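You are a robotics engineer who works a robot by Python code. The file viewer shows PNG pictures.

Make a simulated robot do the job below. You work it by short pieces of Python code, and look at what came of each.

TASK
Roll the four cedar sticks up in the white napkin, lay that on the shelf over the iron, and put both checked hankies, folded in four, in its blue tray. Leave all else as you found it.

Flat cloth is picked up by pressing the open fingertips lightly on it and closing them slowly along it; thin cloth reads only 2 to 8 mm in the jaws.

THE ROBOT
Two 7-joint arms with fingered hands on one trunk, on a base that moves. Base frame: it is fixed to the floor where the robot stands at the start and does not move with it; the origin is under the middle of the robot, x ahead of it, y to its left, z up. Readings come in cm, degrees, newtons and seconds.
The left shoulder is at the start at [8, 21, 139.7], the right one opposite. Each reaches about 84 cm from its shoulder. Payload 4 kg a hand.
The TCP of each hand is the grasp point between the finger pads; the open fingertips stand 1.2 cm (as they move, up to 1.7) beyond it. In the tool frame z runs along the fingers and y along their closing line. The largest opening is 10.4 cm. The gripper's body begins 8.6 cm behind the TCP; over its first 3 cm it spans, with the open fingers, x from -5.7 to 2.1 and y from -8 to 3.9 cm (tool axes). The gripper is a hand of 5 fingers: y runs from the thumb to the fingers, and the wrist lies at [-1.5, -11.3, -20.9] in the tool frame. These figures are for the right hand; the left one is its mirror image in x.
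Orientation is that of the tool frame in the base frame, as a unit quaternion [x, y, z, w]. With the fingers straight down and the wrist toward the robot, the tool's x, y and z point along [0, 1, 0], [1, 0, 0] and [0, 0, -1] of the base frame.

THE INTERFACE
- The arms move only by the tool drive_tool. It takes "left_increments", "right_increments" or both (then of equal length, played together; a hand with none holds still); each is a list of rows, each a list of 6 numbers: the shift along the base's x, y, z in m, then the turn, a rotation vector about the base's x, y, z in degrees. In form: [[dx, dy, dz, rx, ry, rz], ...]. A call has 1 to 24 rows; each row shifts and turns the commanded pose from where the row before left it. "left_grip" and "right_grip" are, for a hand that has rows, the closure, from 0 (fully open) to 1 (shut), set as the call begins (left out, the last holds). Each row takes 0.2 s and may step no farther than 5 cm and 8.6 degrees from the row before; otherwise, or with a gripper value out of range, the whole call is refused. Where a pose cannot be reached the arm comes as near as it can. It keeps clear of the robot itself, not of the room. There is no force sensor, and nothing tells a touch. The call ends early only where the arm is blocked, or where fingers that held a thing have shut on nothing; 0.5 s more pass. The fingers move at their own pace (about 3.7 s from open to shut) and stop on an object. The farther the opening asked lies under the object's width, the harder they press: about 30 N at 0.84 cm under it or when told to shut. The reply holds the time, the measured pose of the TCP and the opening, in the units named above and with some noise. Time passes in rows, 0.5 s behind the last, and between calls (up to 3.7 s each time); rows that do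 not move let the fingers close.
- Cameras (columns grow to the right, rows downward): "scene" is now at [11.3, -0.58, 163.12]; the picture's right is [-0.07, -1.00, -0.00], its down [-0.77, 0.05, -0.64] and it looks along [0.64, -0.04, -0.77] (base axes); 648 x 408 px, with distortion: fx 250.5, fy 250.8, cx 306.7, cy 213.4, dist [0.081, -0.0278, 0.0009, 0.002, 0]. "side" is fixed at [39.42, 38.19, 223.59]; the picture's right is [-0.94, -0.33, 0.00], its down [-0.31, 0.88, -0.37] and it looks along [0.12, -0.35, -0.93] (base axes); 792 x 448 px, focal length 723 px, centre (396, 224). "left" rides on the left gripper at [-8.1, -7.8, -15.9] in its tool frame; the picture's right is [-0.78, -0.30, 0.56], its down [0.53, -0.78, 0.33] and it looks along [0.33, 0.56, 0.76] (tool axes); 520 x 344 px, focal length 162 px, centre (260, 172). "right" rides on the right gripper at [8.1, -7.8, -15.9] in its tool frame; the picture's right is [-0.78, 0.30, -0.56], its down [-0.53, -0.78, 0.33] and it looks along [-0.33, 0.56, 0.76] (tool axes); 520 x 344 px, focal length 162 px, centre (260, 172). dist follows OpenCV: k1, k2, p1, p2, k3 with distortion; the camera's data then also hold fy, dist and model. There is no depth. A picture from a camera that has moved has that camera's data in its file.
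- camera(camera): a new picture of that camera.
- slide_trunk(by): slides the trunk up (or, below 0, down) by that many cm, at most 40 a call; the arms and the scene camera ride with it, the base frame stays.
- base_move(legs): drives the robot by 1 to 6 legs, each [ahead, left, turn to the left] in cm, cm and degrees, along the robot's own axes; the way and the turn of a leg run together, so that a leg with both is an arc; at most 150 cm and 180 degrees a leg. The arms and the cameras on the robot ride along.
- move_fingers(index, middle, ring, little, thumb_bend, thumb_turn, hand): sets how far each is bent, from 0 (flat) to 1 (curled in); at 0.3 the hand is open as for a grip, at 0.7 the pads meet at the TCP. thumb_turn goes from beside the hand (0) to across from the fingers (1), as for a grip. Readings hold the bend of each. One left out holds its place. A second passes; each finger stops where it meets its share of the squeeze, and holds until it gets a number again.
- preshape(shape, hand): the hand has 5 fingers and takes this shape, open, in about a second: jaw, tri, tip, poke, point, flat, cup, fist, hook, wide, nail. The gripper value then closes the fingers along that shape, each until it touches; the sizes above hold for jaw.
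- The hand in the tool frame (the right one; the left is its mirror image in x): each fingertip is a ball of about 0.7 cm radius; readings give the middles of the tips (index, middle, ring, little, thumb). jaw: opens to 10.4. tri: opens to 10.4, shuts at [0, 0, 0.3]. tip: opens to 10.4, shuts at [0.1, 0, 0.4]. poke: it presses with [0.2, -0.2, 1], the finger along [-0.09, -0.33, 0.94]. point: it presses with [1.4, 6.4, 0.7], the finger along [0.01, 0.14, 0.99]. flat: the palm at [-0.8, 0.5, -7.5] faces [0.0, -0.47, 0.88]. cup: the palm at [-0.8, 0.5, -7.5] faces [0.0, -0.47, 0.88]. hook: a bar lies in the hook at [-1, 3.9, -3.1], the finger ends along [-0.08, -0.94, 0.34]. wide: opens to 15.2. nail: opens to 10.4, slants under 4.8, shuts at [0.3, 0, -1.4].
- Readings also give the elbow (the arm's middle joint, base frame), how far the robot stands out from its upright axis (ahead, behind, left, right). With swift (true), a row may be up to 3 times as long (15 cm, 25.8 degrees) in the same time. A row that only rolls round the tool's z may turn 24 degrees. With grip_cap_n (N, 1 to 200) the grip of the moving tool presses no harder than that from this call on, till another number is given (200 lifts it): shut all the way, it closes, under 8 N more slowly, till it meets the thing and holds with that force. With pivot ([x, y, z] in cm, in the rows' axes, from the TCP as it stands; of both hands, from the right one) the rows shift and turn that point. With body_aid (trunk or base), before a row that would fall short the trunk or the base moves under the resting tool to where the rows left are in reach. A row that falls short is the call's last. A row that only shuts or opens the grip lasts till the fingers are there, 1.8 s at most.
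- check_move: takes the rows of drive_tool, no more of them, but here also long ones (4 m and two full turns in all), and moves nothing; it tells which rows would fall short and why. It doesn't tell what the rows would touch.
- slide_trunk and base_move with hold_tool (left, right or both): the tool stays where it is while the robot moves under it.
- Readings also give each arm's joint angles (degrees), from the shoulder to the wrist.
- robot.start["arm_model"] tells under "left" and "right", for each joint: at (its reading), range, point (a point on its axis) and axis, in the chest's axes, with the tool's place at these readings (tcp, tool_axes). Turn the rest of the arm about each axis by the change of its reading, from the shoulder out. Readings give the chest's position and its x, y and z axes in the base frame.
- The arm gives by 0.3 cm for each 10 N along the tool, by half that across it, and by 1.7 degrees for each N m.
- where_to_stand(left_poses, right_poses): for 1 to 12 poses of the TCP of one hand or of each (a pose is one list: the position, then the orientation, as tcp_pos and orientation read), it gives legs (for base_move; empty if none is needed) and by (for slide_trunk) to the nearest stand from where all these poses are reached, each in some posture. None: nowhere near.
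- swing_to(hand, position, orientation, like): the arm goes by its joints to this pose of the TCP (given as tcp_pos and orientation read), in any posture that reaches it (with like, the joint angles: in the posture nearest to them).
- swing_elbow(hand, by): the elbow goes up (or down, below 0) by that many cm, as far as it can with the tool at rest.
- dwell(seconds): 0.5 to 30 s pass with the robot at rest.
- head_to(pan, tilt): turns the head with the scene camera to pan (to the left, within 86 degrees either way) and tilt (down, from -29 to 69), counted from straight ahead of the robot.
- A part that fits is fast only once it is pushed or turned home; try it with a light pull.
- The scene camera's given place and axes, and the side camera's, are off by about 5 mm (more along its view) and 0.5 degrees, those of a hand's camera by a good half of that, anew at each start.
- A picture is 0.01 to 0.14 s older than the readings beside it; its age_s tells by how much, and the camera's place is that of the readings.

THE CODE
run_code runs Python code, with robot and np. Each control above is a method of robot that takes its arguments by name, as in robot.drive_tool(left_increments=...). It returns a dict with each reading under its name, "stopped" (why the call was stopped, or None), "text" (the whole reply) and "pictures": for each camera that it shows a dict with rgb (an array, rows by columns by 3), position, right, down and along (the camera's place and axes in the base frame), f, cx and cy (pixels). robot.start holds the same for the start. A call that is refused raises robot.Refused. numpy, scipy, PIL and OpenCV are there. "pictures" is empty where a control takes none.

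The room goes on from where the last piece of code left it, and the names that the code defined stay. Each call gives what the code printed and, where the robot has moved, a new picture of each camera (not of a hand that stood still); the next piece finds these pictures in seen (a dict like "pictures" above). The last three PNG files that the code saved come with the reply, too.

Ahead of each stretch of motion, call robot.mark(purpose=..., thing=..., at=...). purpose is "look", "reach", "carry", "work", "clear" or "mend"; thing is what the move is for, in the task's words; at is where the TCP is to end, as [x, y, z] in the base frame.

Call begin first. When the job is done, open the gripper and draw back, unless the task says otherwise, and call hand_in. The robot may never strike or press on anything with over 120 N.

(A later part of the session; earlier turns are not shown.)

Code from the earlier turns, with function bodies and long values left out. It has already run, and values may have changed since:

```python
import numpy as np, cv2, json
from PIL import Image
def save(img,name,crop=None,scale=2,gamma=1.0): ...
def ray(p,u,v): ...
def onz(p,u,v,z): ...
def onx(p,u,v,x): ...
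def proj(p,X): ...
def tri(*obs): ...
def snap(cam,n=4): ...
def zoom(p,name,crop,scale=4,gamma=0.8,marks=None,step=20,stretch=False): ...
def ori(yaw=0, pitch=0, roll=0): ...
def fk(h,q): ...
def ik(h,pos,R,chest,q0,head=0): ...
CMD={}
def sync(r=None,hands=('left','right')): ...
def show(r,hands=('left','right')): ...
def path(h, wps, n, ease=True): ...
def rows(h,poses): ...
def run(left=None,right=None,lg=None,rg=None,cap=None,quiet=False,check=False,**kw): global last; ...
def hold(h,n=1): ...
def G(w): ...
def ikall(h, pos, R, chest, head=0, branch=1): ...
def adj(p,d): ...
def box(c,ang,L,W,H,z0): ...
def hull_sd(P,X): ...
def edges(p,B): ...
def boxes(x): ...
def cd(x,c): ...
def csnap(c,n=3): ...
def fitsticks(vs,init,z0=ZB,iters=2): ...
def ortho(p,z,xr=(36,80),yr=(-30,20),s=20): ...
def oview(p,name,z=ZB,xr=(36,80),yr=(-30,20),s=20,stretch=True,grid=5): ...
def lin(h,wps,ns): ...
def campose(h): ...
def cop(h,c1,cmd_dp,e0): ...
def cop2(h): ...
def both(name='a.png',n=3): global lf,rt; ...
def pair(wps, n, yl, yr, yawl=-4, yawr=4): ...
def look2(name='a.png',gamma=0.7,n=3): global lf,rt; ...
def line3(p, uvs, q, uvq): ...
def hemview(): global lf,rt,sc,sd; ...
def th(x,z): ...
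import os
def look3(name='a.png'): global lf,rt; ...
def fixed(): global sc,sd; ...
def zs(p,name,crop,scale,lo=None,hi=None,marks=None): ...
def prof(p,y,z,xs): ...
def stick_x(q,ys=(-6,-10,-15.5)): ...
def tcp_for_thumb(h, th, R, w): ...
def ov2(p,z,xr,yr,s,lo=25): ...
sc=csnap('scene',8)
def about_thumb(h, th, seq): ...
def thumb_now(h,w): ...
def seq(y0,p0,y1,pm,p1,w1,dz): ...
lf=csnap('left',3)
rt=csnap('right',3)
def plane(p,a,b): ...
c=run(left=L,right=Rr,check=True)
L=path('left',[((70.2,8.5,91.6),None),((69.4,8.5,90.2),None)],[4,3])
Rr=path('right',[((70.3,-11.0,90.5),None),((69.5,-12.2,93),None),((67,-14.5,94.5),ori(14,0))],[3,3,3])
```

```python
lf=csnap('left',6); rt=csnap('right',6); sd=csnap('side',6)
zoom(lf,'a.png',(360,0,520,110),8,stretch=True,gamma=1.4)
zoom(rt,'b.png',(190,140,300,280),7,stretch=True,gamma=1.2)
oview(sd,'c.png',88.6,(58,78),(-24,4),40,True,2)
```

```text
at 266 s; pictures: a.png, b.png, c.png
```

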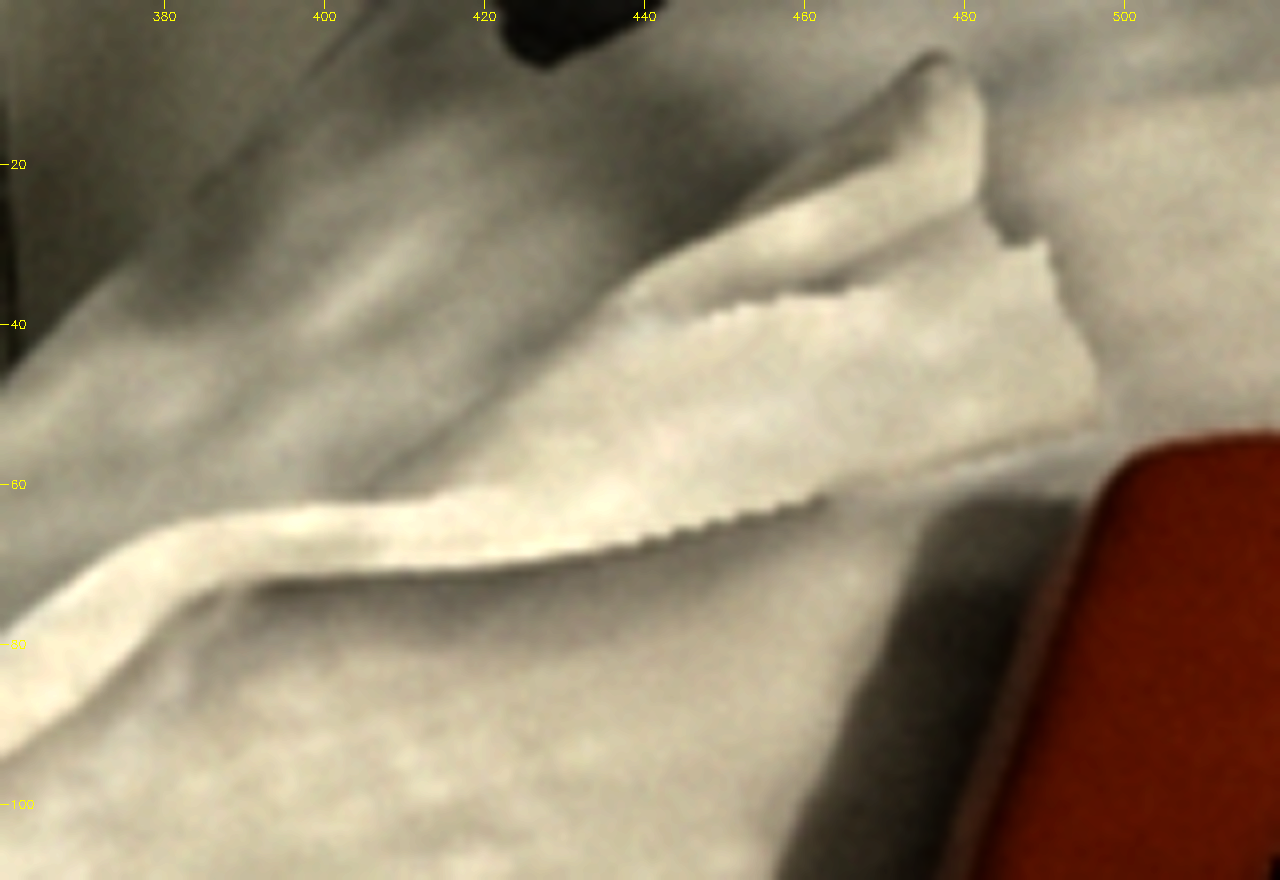

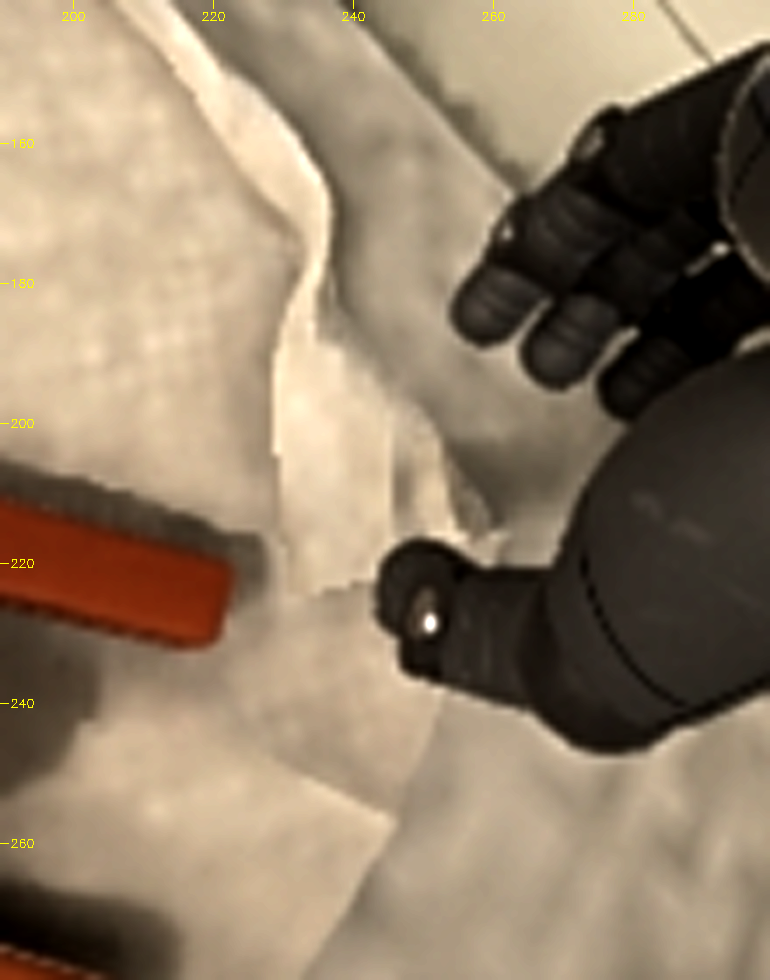

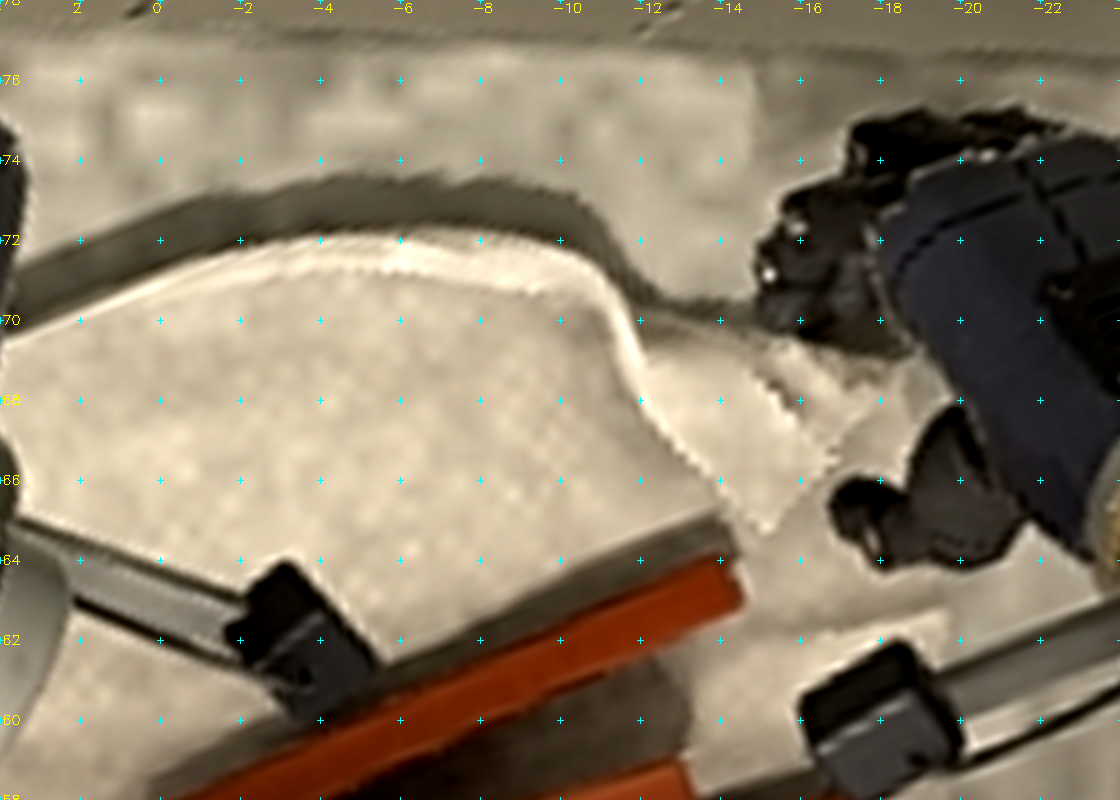

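```python
w=5.2
def T(th,y=22,p=7): return (tcp_for_thumb('right',th,ori(y,p),w),ori(y,p))
Rr=path('right',[T((66.6,-11.0,91.6)),T((67.2,-10.3,89.15)),T((68.5,-12.9,89.03)),T((70.6,-15.8,89.03),20),T((73.4,-18.0,89.03),18)],[5,4,4,4,4])
c=run(right=Rr,check=True)
print(Rr[-1][0],Rr[-1][0]+Rr[-1][1].apply([-1.5,-11.3,-20.9]))
if 'every row' in c['text']:
    robot.mark(purpose='mend',thing='white napkin: smooth the dog-ear',at=[float(v) for v in Rr[-1][0]])
    r=run(right=Rr,rg=G(w))
    fixed(); look2()
```

```text
right rows 21 max step 1.54 2.13
every row is in reach
right fingertips at the last pose, as now bent (base frame): [[78.6, -15.6, 89.7], [79.1, -17.2, 89.7], [79.7, -18.7, 90.1], [80.1, -20.3, 91.3], [74.0, -17.7, 89.1]]
[ 76.48032131 -16.99914294  89.72993268] [ 63.85460739 -22.6786794  109.09702367]
t 271.4 stopped None
right [76.41, -16.92, 89.76] err [-0.07  0.08  0.03] [0.1 0.  0.3] w 5.18 bend [0.5, 0.5, 0.5, 0.5, 0.5, 1.0]
   tips [[0.59, 3.37, 0.36], [-1.1, 3.33, 0.42], [-2.71, 3.3, -0.01], [-4.24, 3.49, -1.17], [0.05, -3.43, 0.29]] q [13.0, 79.0, -110.9, 38.8, -93.1, 25.0, -163.0] elb [39.2, -36.6, 120.7]
at 272 s; pictures: scene, right, side, b.png, c.png, a.png
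```

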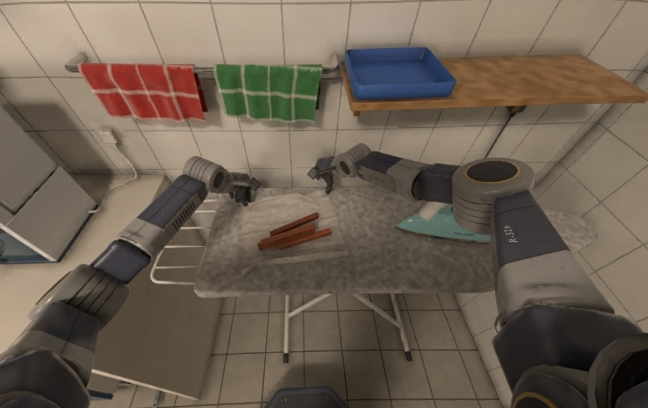

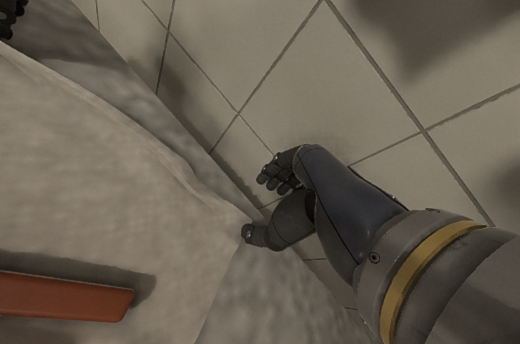

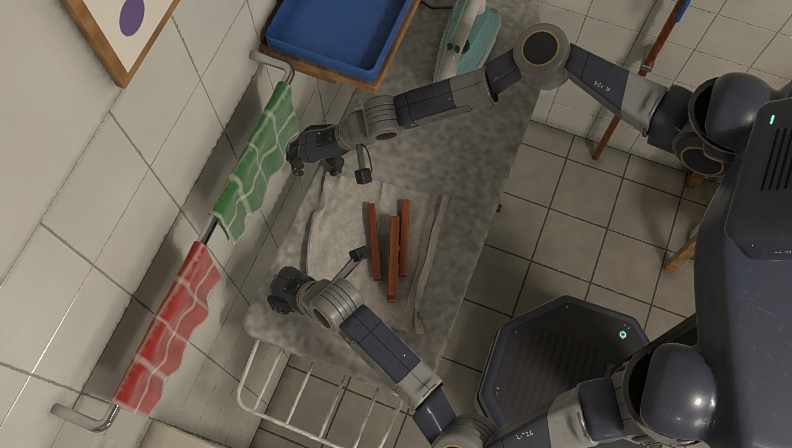

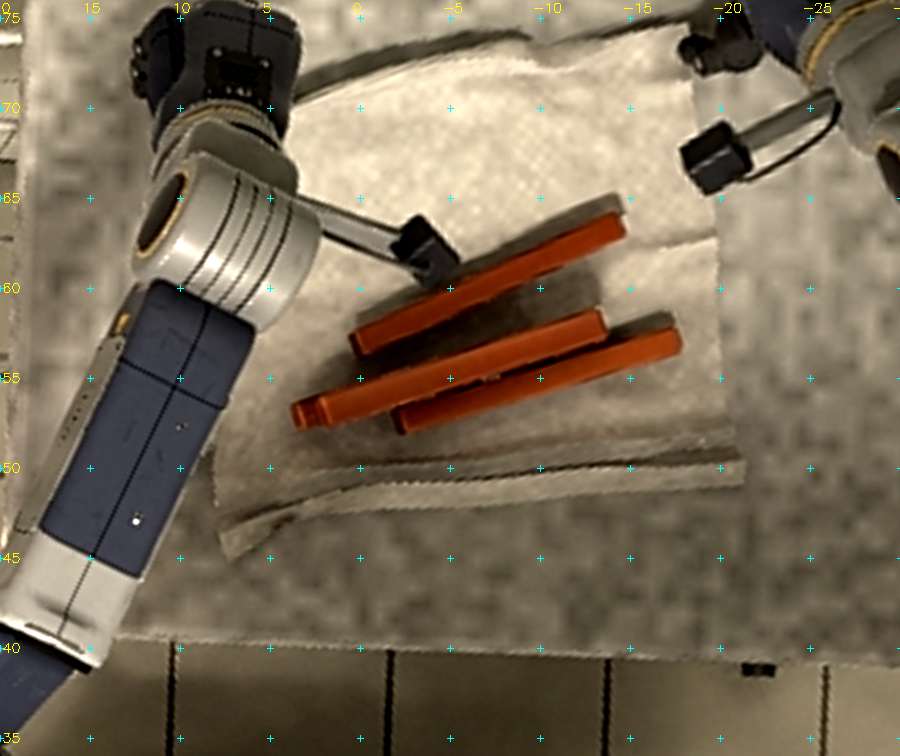

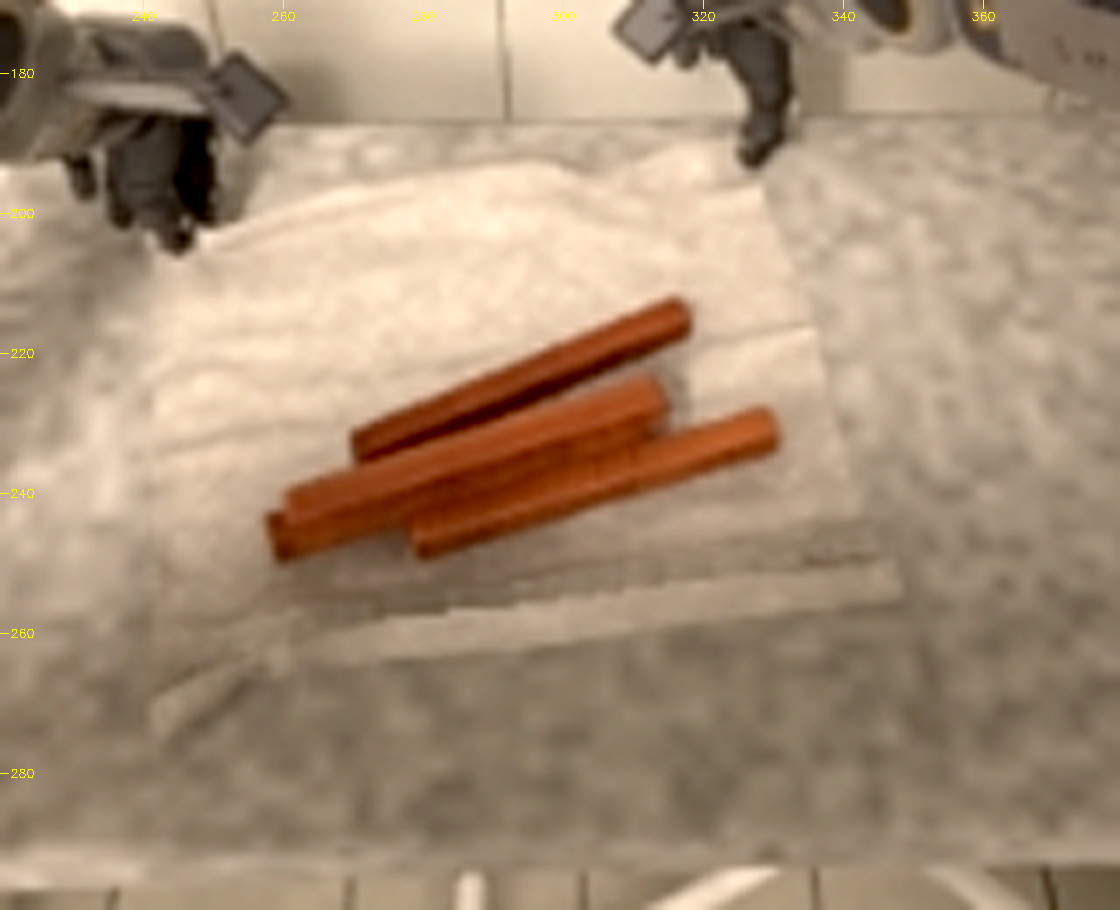

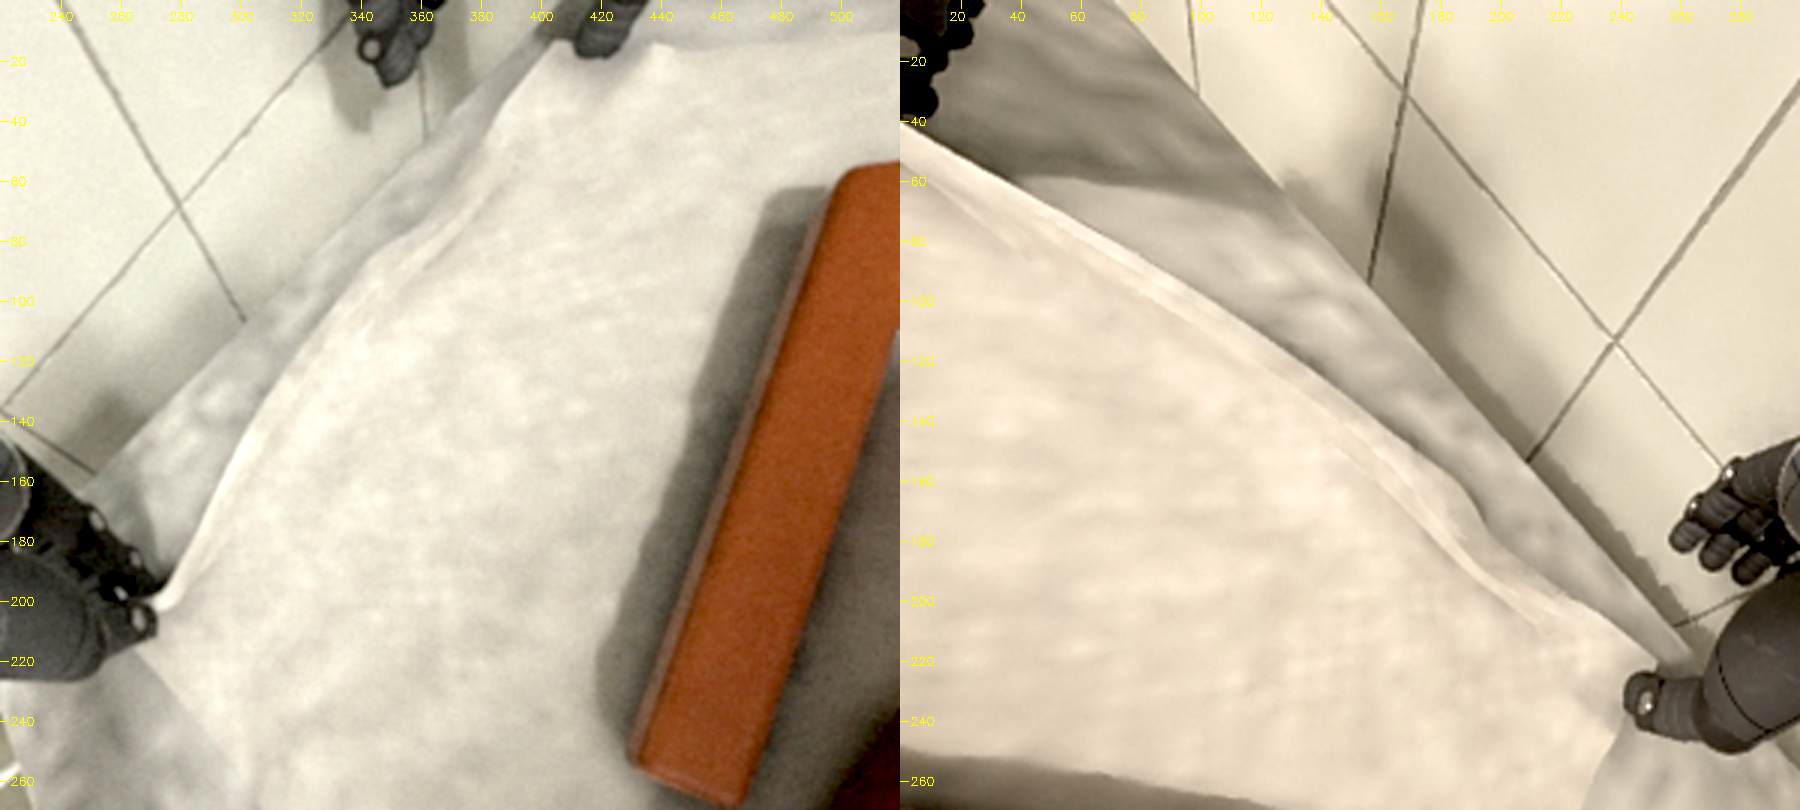

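```python
L=path('left',[((70.1,8.5,90.2),None),((69.9,8.5,91.0),None),((68,8.3,93.8),ori(-11,0)),((56,6.8,95.5),ori(-2,0)),((47.3,5.5,93.5),ori(6,0))],[3,2,3,5,5])
Rr=path('right',[((76.3,-17.0,91.2),None),((74.5,-17.2,92.8),ori(17,6)),((70,-17.8,94.3),ori(15,4)),((58,-18.5,95.5),ori(10,1)),((50,-18.7,93.5),ori(6,0))],[3,2,3,5,5])
c=run(left=L,right=Rr,check=True)
if 'every row' in c['text']:
    robot.mark(purpose='reach',thing='white napkin: near edge',at=[50,-18.7,89])
    r=run(left=L,right=Rr,lg=G(3.8),rg=G(3.8))
    fixed(); look2()
```

```text
left rows 18 max step 2.89 1.8
right rows 18 max step 2.68 1.17
every row is in reach
left fingertips at the last pose, as now bent (base frame): [[47.8, 5.0, 93.0], [47.4, 6.6, 93.1], [46.9, 8.3, 93.5], [47.0, 9.8, 94.7], [46.6, 5.4, 93.1]]
right fingertips at the last pose, as now bent (base frame): [[53.1, -17.7, 93.1], [53.3, -19.4, 93.1], [53.5, -21.0, 93.5], [53.9, -22.5, 94.7], [46.5, -19.0, 93.2]]
t 276.2 stopped None
left [47.18, 5.46, 93.56] err [-0.12 -0.04  0.06] [-0.2  0.2  0. ] w 3.67 bend [0.55, 0.55, 0.55, 0.56, 0.55, 1.0]
   tips [[-0.62, 2.69, 0.32], [1.12, 2.74, 0.39], [2.74, 2.64, -0.02], [4.29, 2.82, -1.17], [-0.05, -2.7, 0.24]] q [49.2, 34.1, -85.0, 116.7, 7.0, -92.7, 51.5] elb [20.4, 27.9, 100.7]
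right [49.91, -18.71, 93.55] err [-0.09 -0.01  0.05] [-0.1 -0.1  0. ] w 3.92 bend [0.56, 0.56, 0.55, 0.55, 0.55, 1.0]
   tips [[0.56, 2.67, 0.45], [-1.14, 2.58, 0.43], [-2.69, 2.71, -0.07], [-4.23, 2.85, -1.14], [-0.04, -2.7, 0.36]] q [36.8, 94.0, -119.3, 111.4, -141.0, 55.4, -87.1] elb [33.7, -47.4, 128.7]
at 276 s; pictures: scene, right, left, side, b.png, c.png, a.png
```

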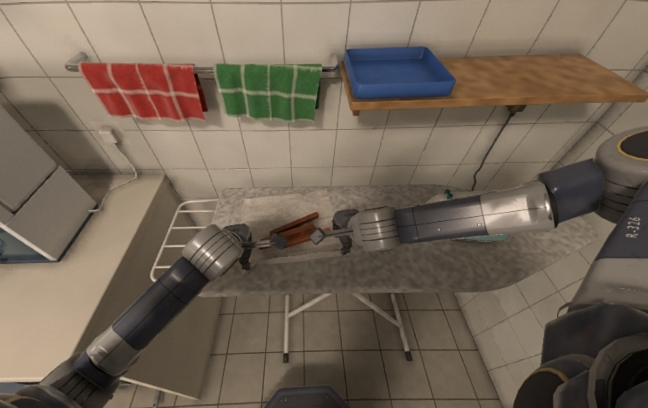

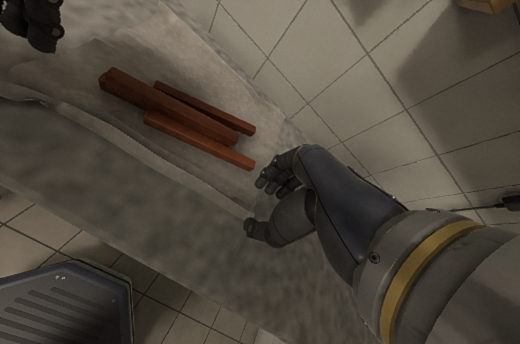

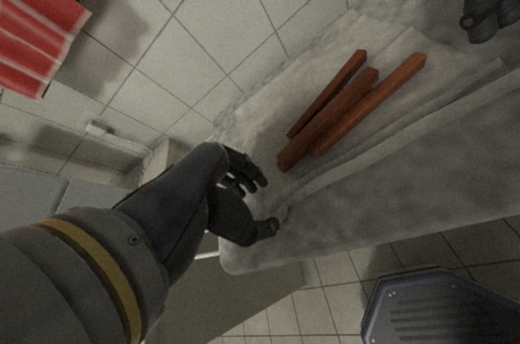

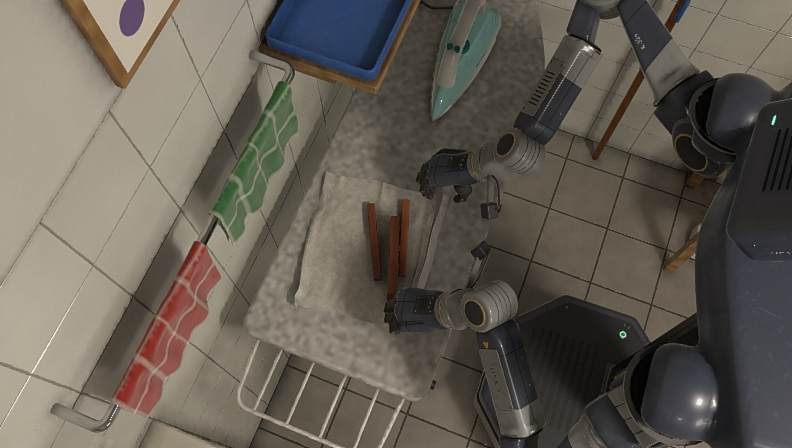

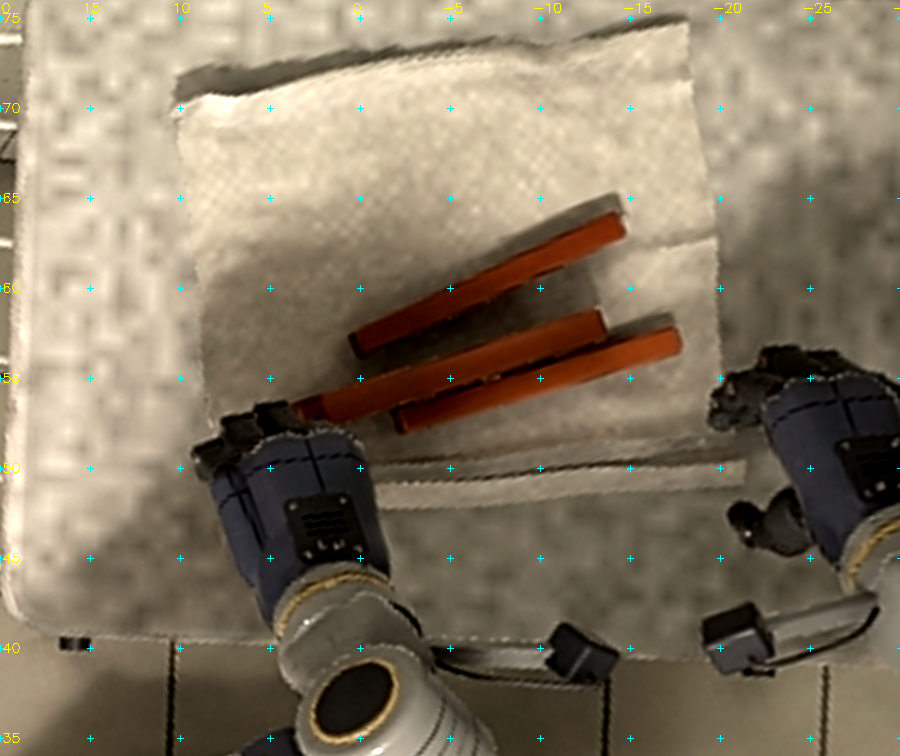

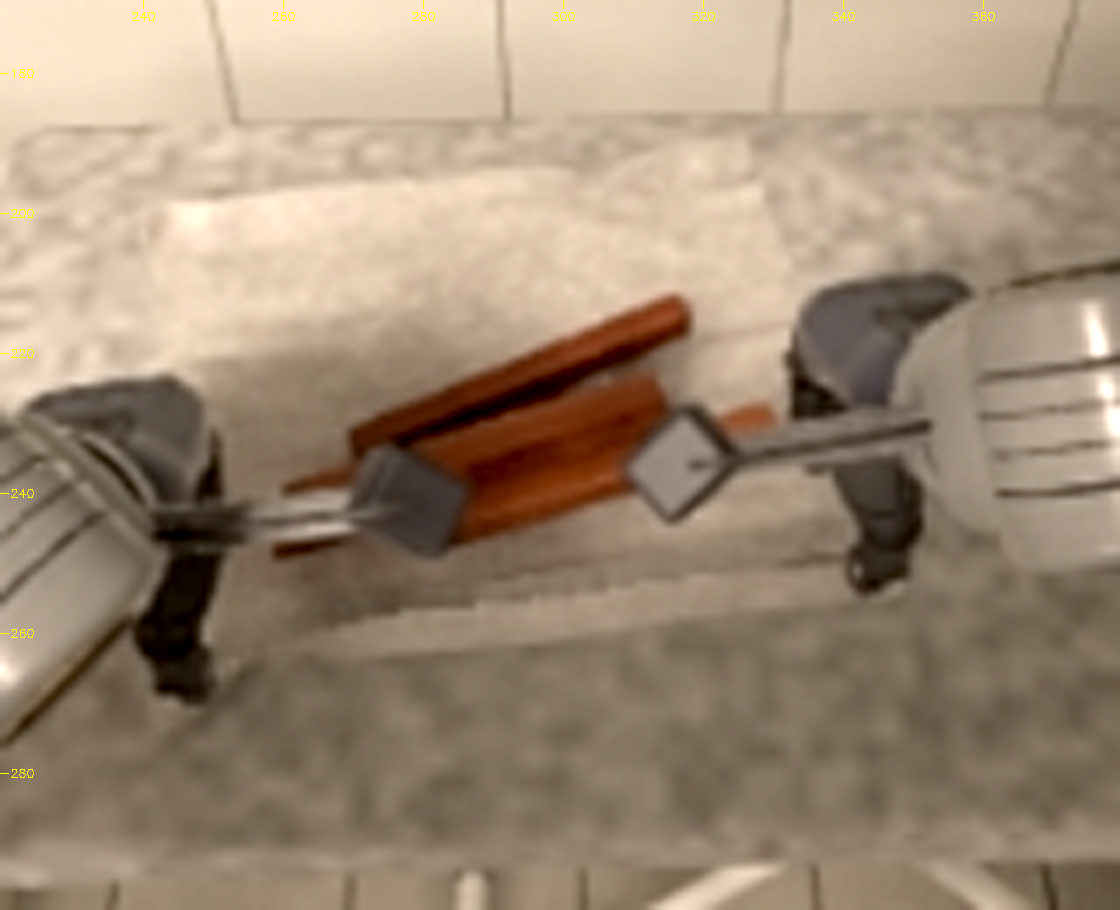

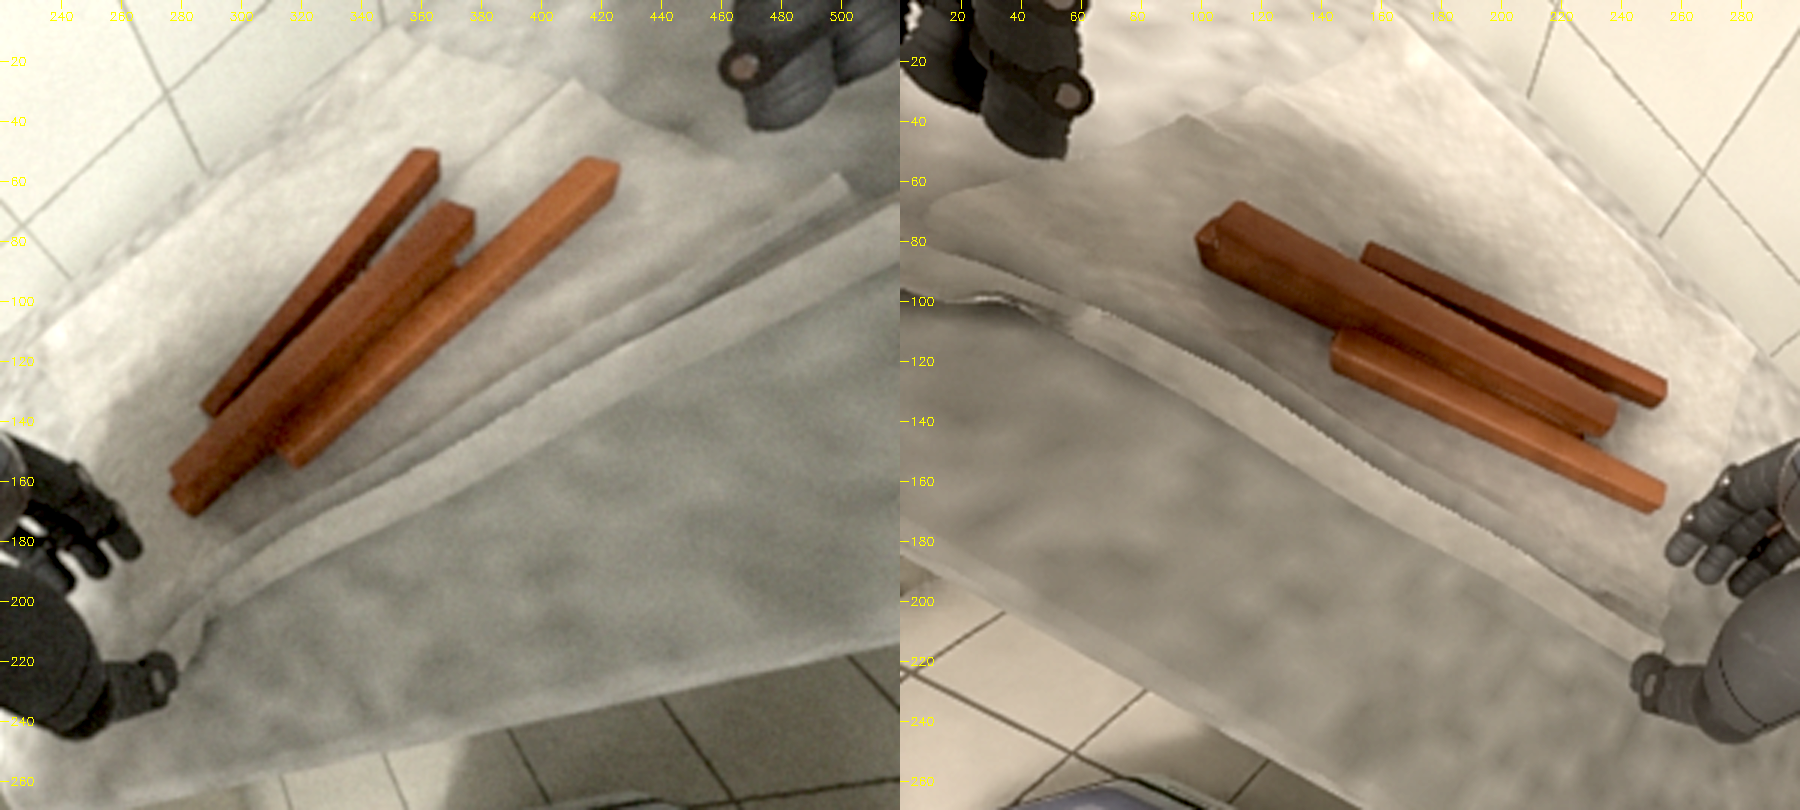

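```python
lf=csnap('left',8); rt=csnap('right',8); sd=csnap('side',8)
zoom(lf,'_1.png',(400,20,520,130),7,stretch=True,gamma=.9,step=10)
zoom(rt,'_2.png',(170,150,290,260),7,stretch=True,gamma=.9,step=10)
Image.fromarray(np.hstack([np.array(Image.open('_1.png')),np.array(Image.open('_2.png'))])).save('a.png')
zoom(lf,'_1.png',(240,140,360,250),7,stretch=True,gamma=.9,step=10)
zoom(rt,'_2.png',(0,50,120,160),7,stretch=True,gamma=.9,step=10)
Image.fromarray(np.hstack([np.array(Image.open('_1.png')),np.array(Image.open('_2.png'))])).save('b.png')
os.remove('_1.png'); os.remove('_2.png')
oview(sd,'c.png',88.6,(43,60),(-24,4),40,True,2)
```

```text
at 276 s; pictures: a.png, b.png, c.png
```

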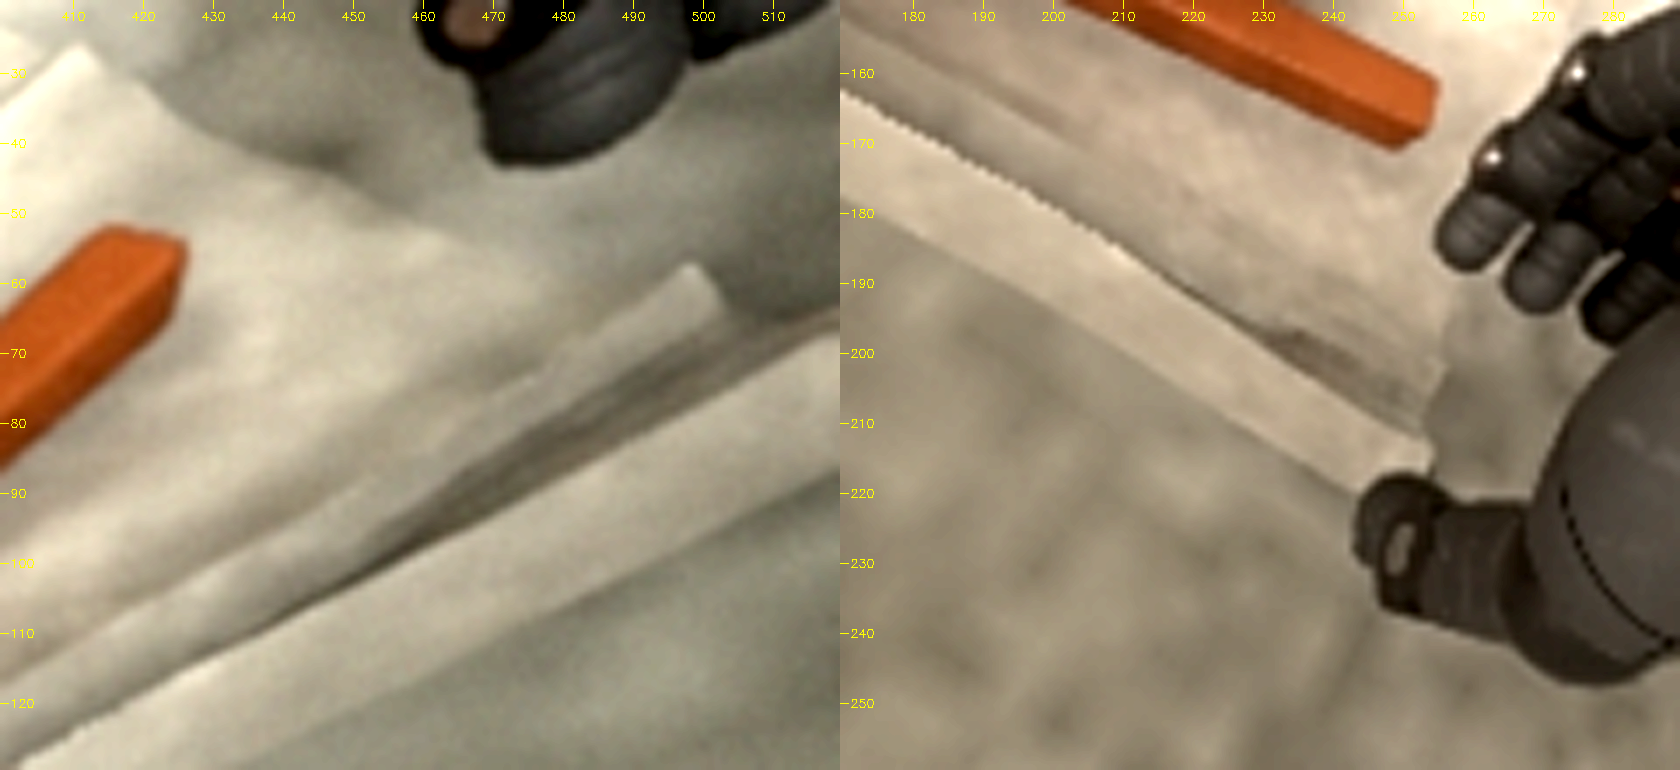

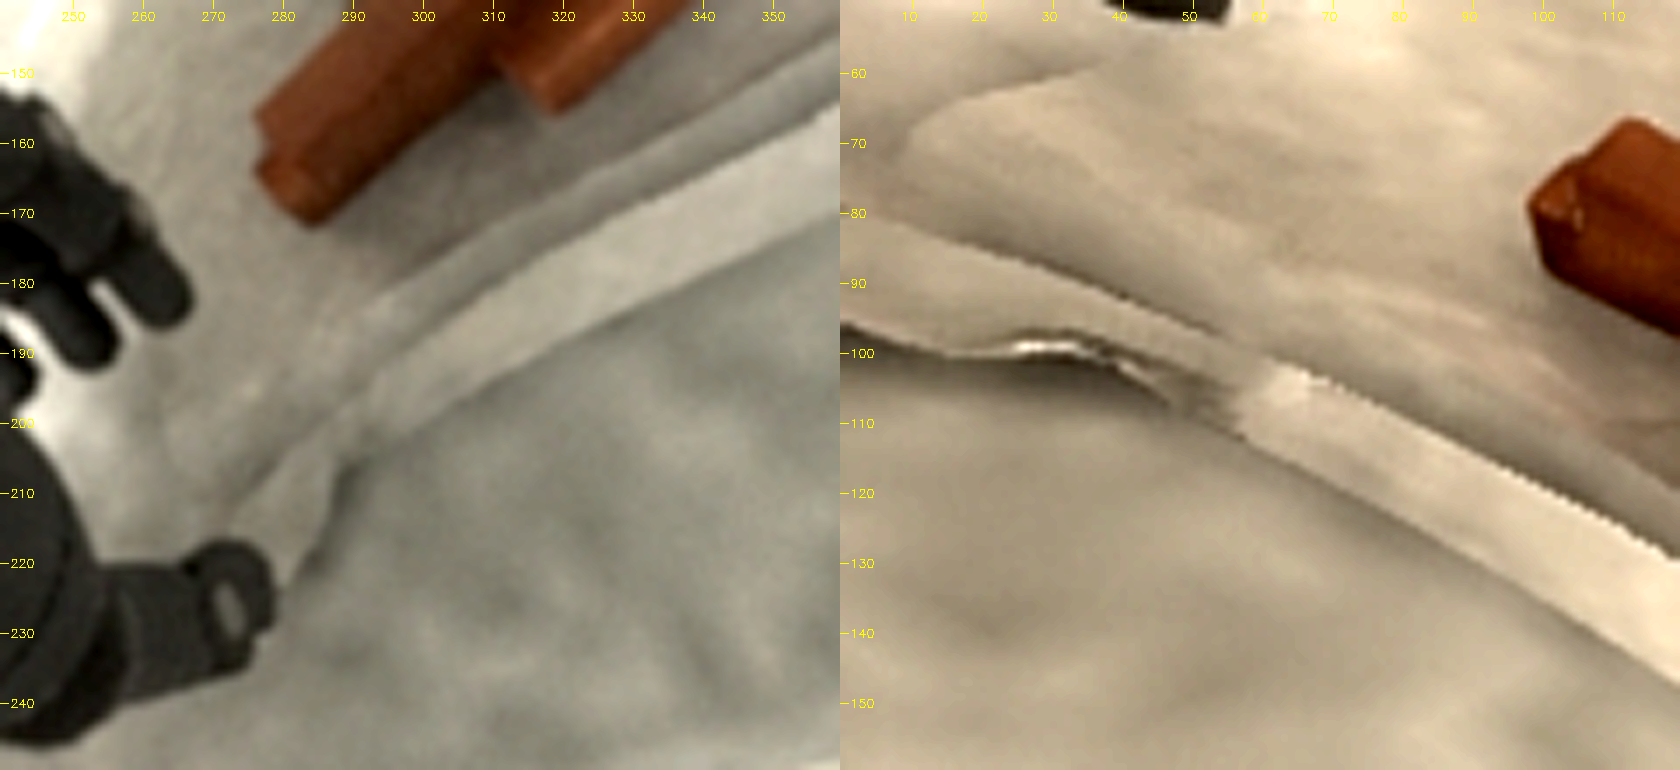

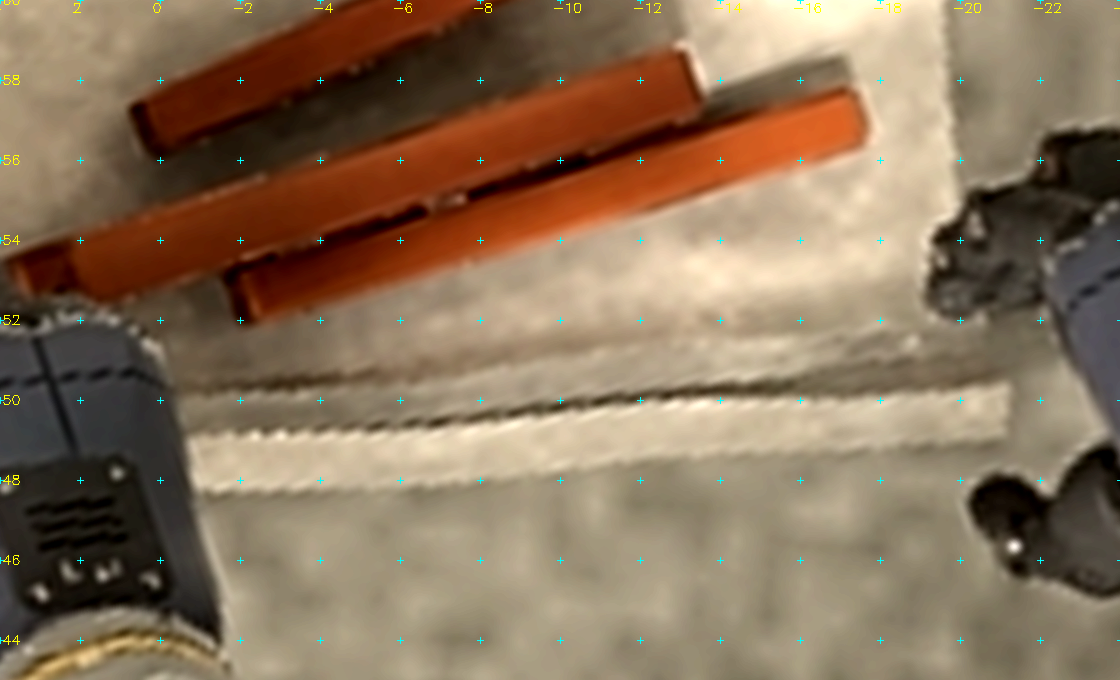

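```python
def so(x,y,z=88.6): return tuple(proj(sd,np.array([[x,y,z]]))[0])
print('crest R',line3(rt,[(195,175.5),(230,198.5)],sd,[so(49.95,-11.5),so(50.15,-16)]))
print('edge R',line3(rt,[(195,190.5),(230,212.5)],sd,[so(48.5,-11.5),so(48.75,-16)]))
print('crest L',line3(lf,[(420,118.3),(460,98.5),(510,71)],sd,[so(49.95,-11.5),so(50.15,-16)]))
print('edge L',line3(lf,[(450,121),(480,106),(510,91)],sd,[so(48.5,-11.5),so(48.75,-16)]))
print('crest2 L',line3(lf,[(450,89),(480,69.5),(498,57.5)],sd,[so(51.35,-12),so(51.75,-18)]))
print('crest mid',line3(lf,[(320,174.5),(350,159)],sd,[so(49.1,-1),so(49.3,-6)]),line3(lf,[(320,189),(350,174.5)],sd,[so(47.7,-1),so(47.85,-6)]))
print('arch',tri((lf,286,211),(rt,33,99)),tri((lf,292,199),(rt,62,102)))
for uv in [(0,96),(20,100.5),(33,99),(50,108),(0,80),(30,88)]: print(uv,onz(rt,*uv,88.4).round(1),onz(rt,*uv,89.2).round(1))
```

```text
crest R [array([ 49.92, -11.24,  88.92]), array([ 50.17, -16.81,  88.87])]
edge R [array([ 48.57, -12.43,  88.16]), array([ 48.9 , -18.11,  87.85])]
crest L [array([ 49.99, -12.81,  88.86]), array([ 50.17, -16.34,  88.54]), array([ 50.31, -19.88,  88.8 ])]
edge L [array([ 48.72, -14.77,  87.88]), array([ 48.85, -17.18,  87.84]), array([ 48.97, -19.35,  87.81])]
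crest2 L [array([ 51.66, -16.52,  88.51]), array([ 51.78, -18.77,  89.01]), array([ 51.83, -19.95,  89.33])]
crest mid [array([49.1 , -1.21, 88.76]), array([49.26, -5.16, 88.77])] [array([47.74, -0.27, 87.51]), array([47.85, -4.32, 87.69])]
arch (array([47.26,  5.79, 86.59]), [0.23, 0.23]) (array([48.47,  4.11, 87.08]), [0.26, 0.26])
(0, 96) [45.7  5.7 88.4] [45.5  5.  89.2]
(20, 100.5) [46.2  4.8 88.4] [46.1  4.1 89.2]
(33, 99) [47.   4.5 88.4] [46.8  3.9 89.2]
(50, 108) [47.2  3.2 88.4] [46.9  2.6 89.2]
(0, 80) [46.8  6.9 88.4] [46.6  6.2 89.2]
(30, 88) [47.7  5.5 88.4] [47.4  4.8 89.2]
at 276 s; pictures: none, as the robot has not moved
```

```python
L=path('left',[((47.75,5.1,90.0),ori(10,0)),((47.75,5.1,88.87),None)],[4,3])
Rr=path('right',[((50.8,-18.6,90.0),ori(5,0)),((50.8,-18.6,88.87),None)],[4,3])
r=run(left=L,right=Rr)
r=run(left=hold('left',8),right=hold('right',8),lg=1,rg=1,cap=20)
both(); fixed()
```

```text
t 277.8 stopped None
left [47.66, 5.09, 89.2] err [-0.09 -0.01  0.33] [-0.1 -0.3  0.1] w 3.7 bend [0.55, 0.55, 0.55, 0.56, 0.55, 1.0]
   tips [[-0.62, 2.69, 0.32], [1.14, 2.57, 0.45], [2.74, 2.64, -0.02], [4.29, 2.82, -1.17], [-0.05, -2.7, 0.24]] q [52.0, 29.6, -91.5, 110.6, -0.5, -86.7, 56.2] elb [18.6, 26.9, 99.7]
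right [50.64, -18.58, 89.12] err [-0.16  0.02  0.25] [-0.1 -0.1 -0.1] w 3.94 bend [0.56, 0.56, 0.55, 0.55, 0.55, 1.0]
   tips [[0.56, 2.67, 0.45], [-1.14, 2.58, 0.43], [-2.69, 2.71, -0.07], [-4.23, 2.85, -1.14], [-0.04, -2.7, 0.36]] q [34.7, 86.8, -123.4, 105.5, -148.1, 54.3, -84.3] elb [34.5, -46.6, 125.1]
t 281.8 stopped None
left [47.61, 5.11, 89.12] err [-0.14  0.01  0.25] [-0.2 -0.3  0.1] w 0.0 bend [0.61, 0.74, 0.71, 0.71, 0.7, 1.0]
   tips [[-0.56, 1.85, 0.27], [1.02, -0.71, 0.04], [2.82, 0.48, 0.05], [4.31, 0.67, -1.25], [-0.21, 0.67, -0.02]] q [52.1, 29.6, -91.5, 110.6, -0.4, -86.6, 56.1] elb [18.6, 26.9, 99.6]
right [50.59, -18.44, 89.07] err [-0.21  0.16  0.2 ] [0.  0.  0.1] w 0.0 bend [0.71, 0.74, 0.72, 0.72, 0.7, 1.0]
   tips [[0.48, 0.39, 0.36], [-0.99, -0.62, -0.06], [-2.7, 0.07, -0.01], [-4.26, 0.21, -1.29], [-0.21, 1.09, -0.24]] q [34.6, 86.8, -123.4, 105.4, -147.9, 54.0, -84.4] elb [34.5, -46.6, 125.1]
at 288 s; pictures: scene, right, left, side, a.png, b.png, c.png
```

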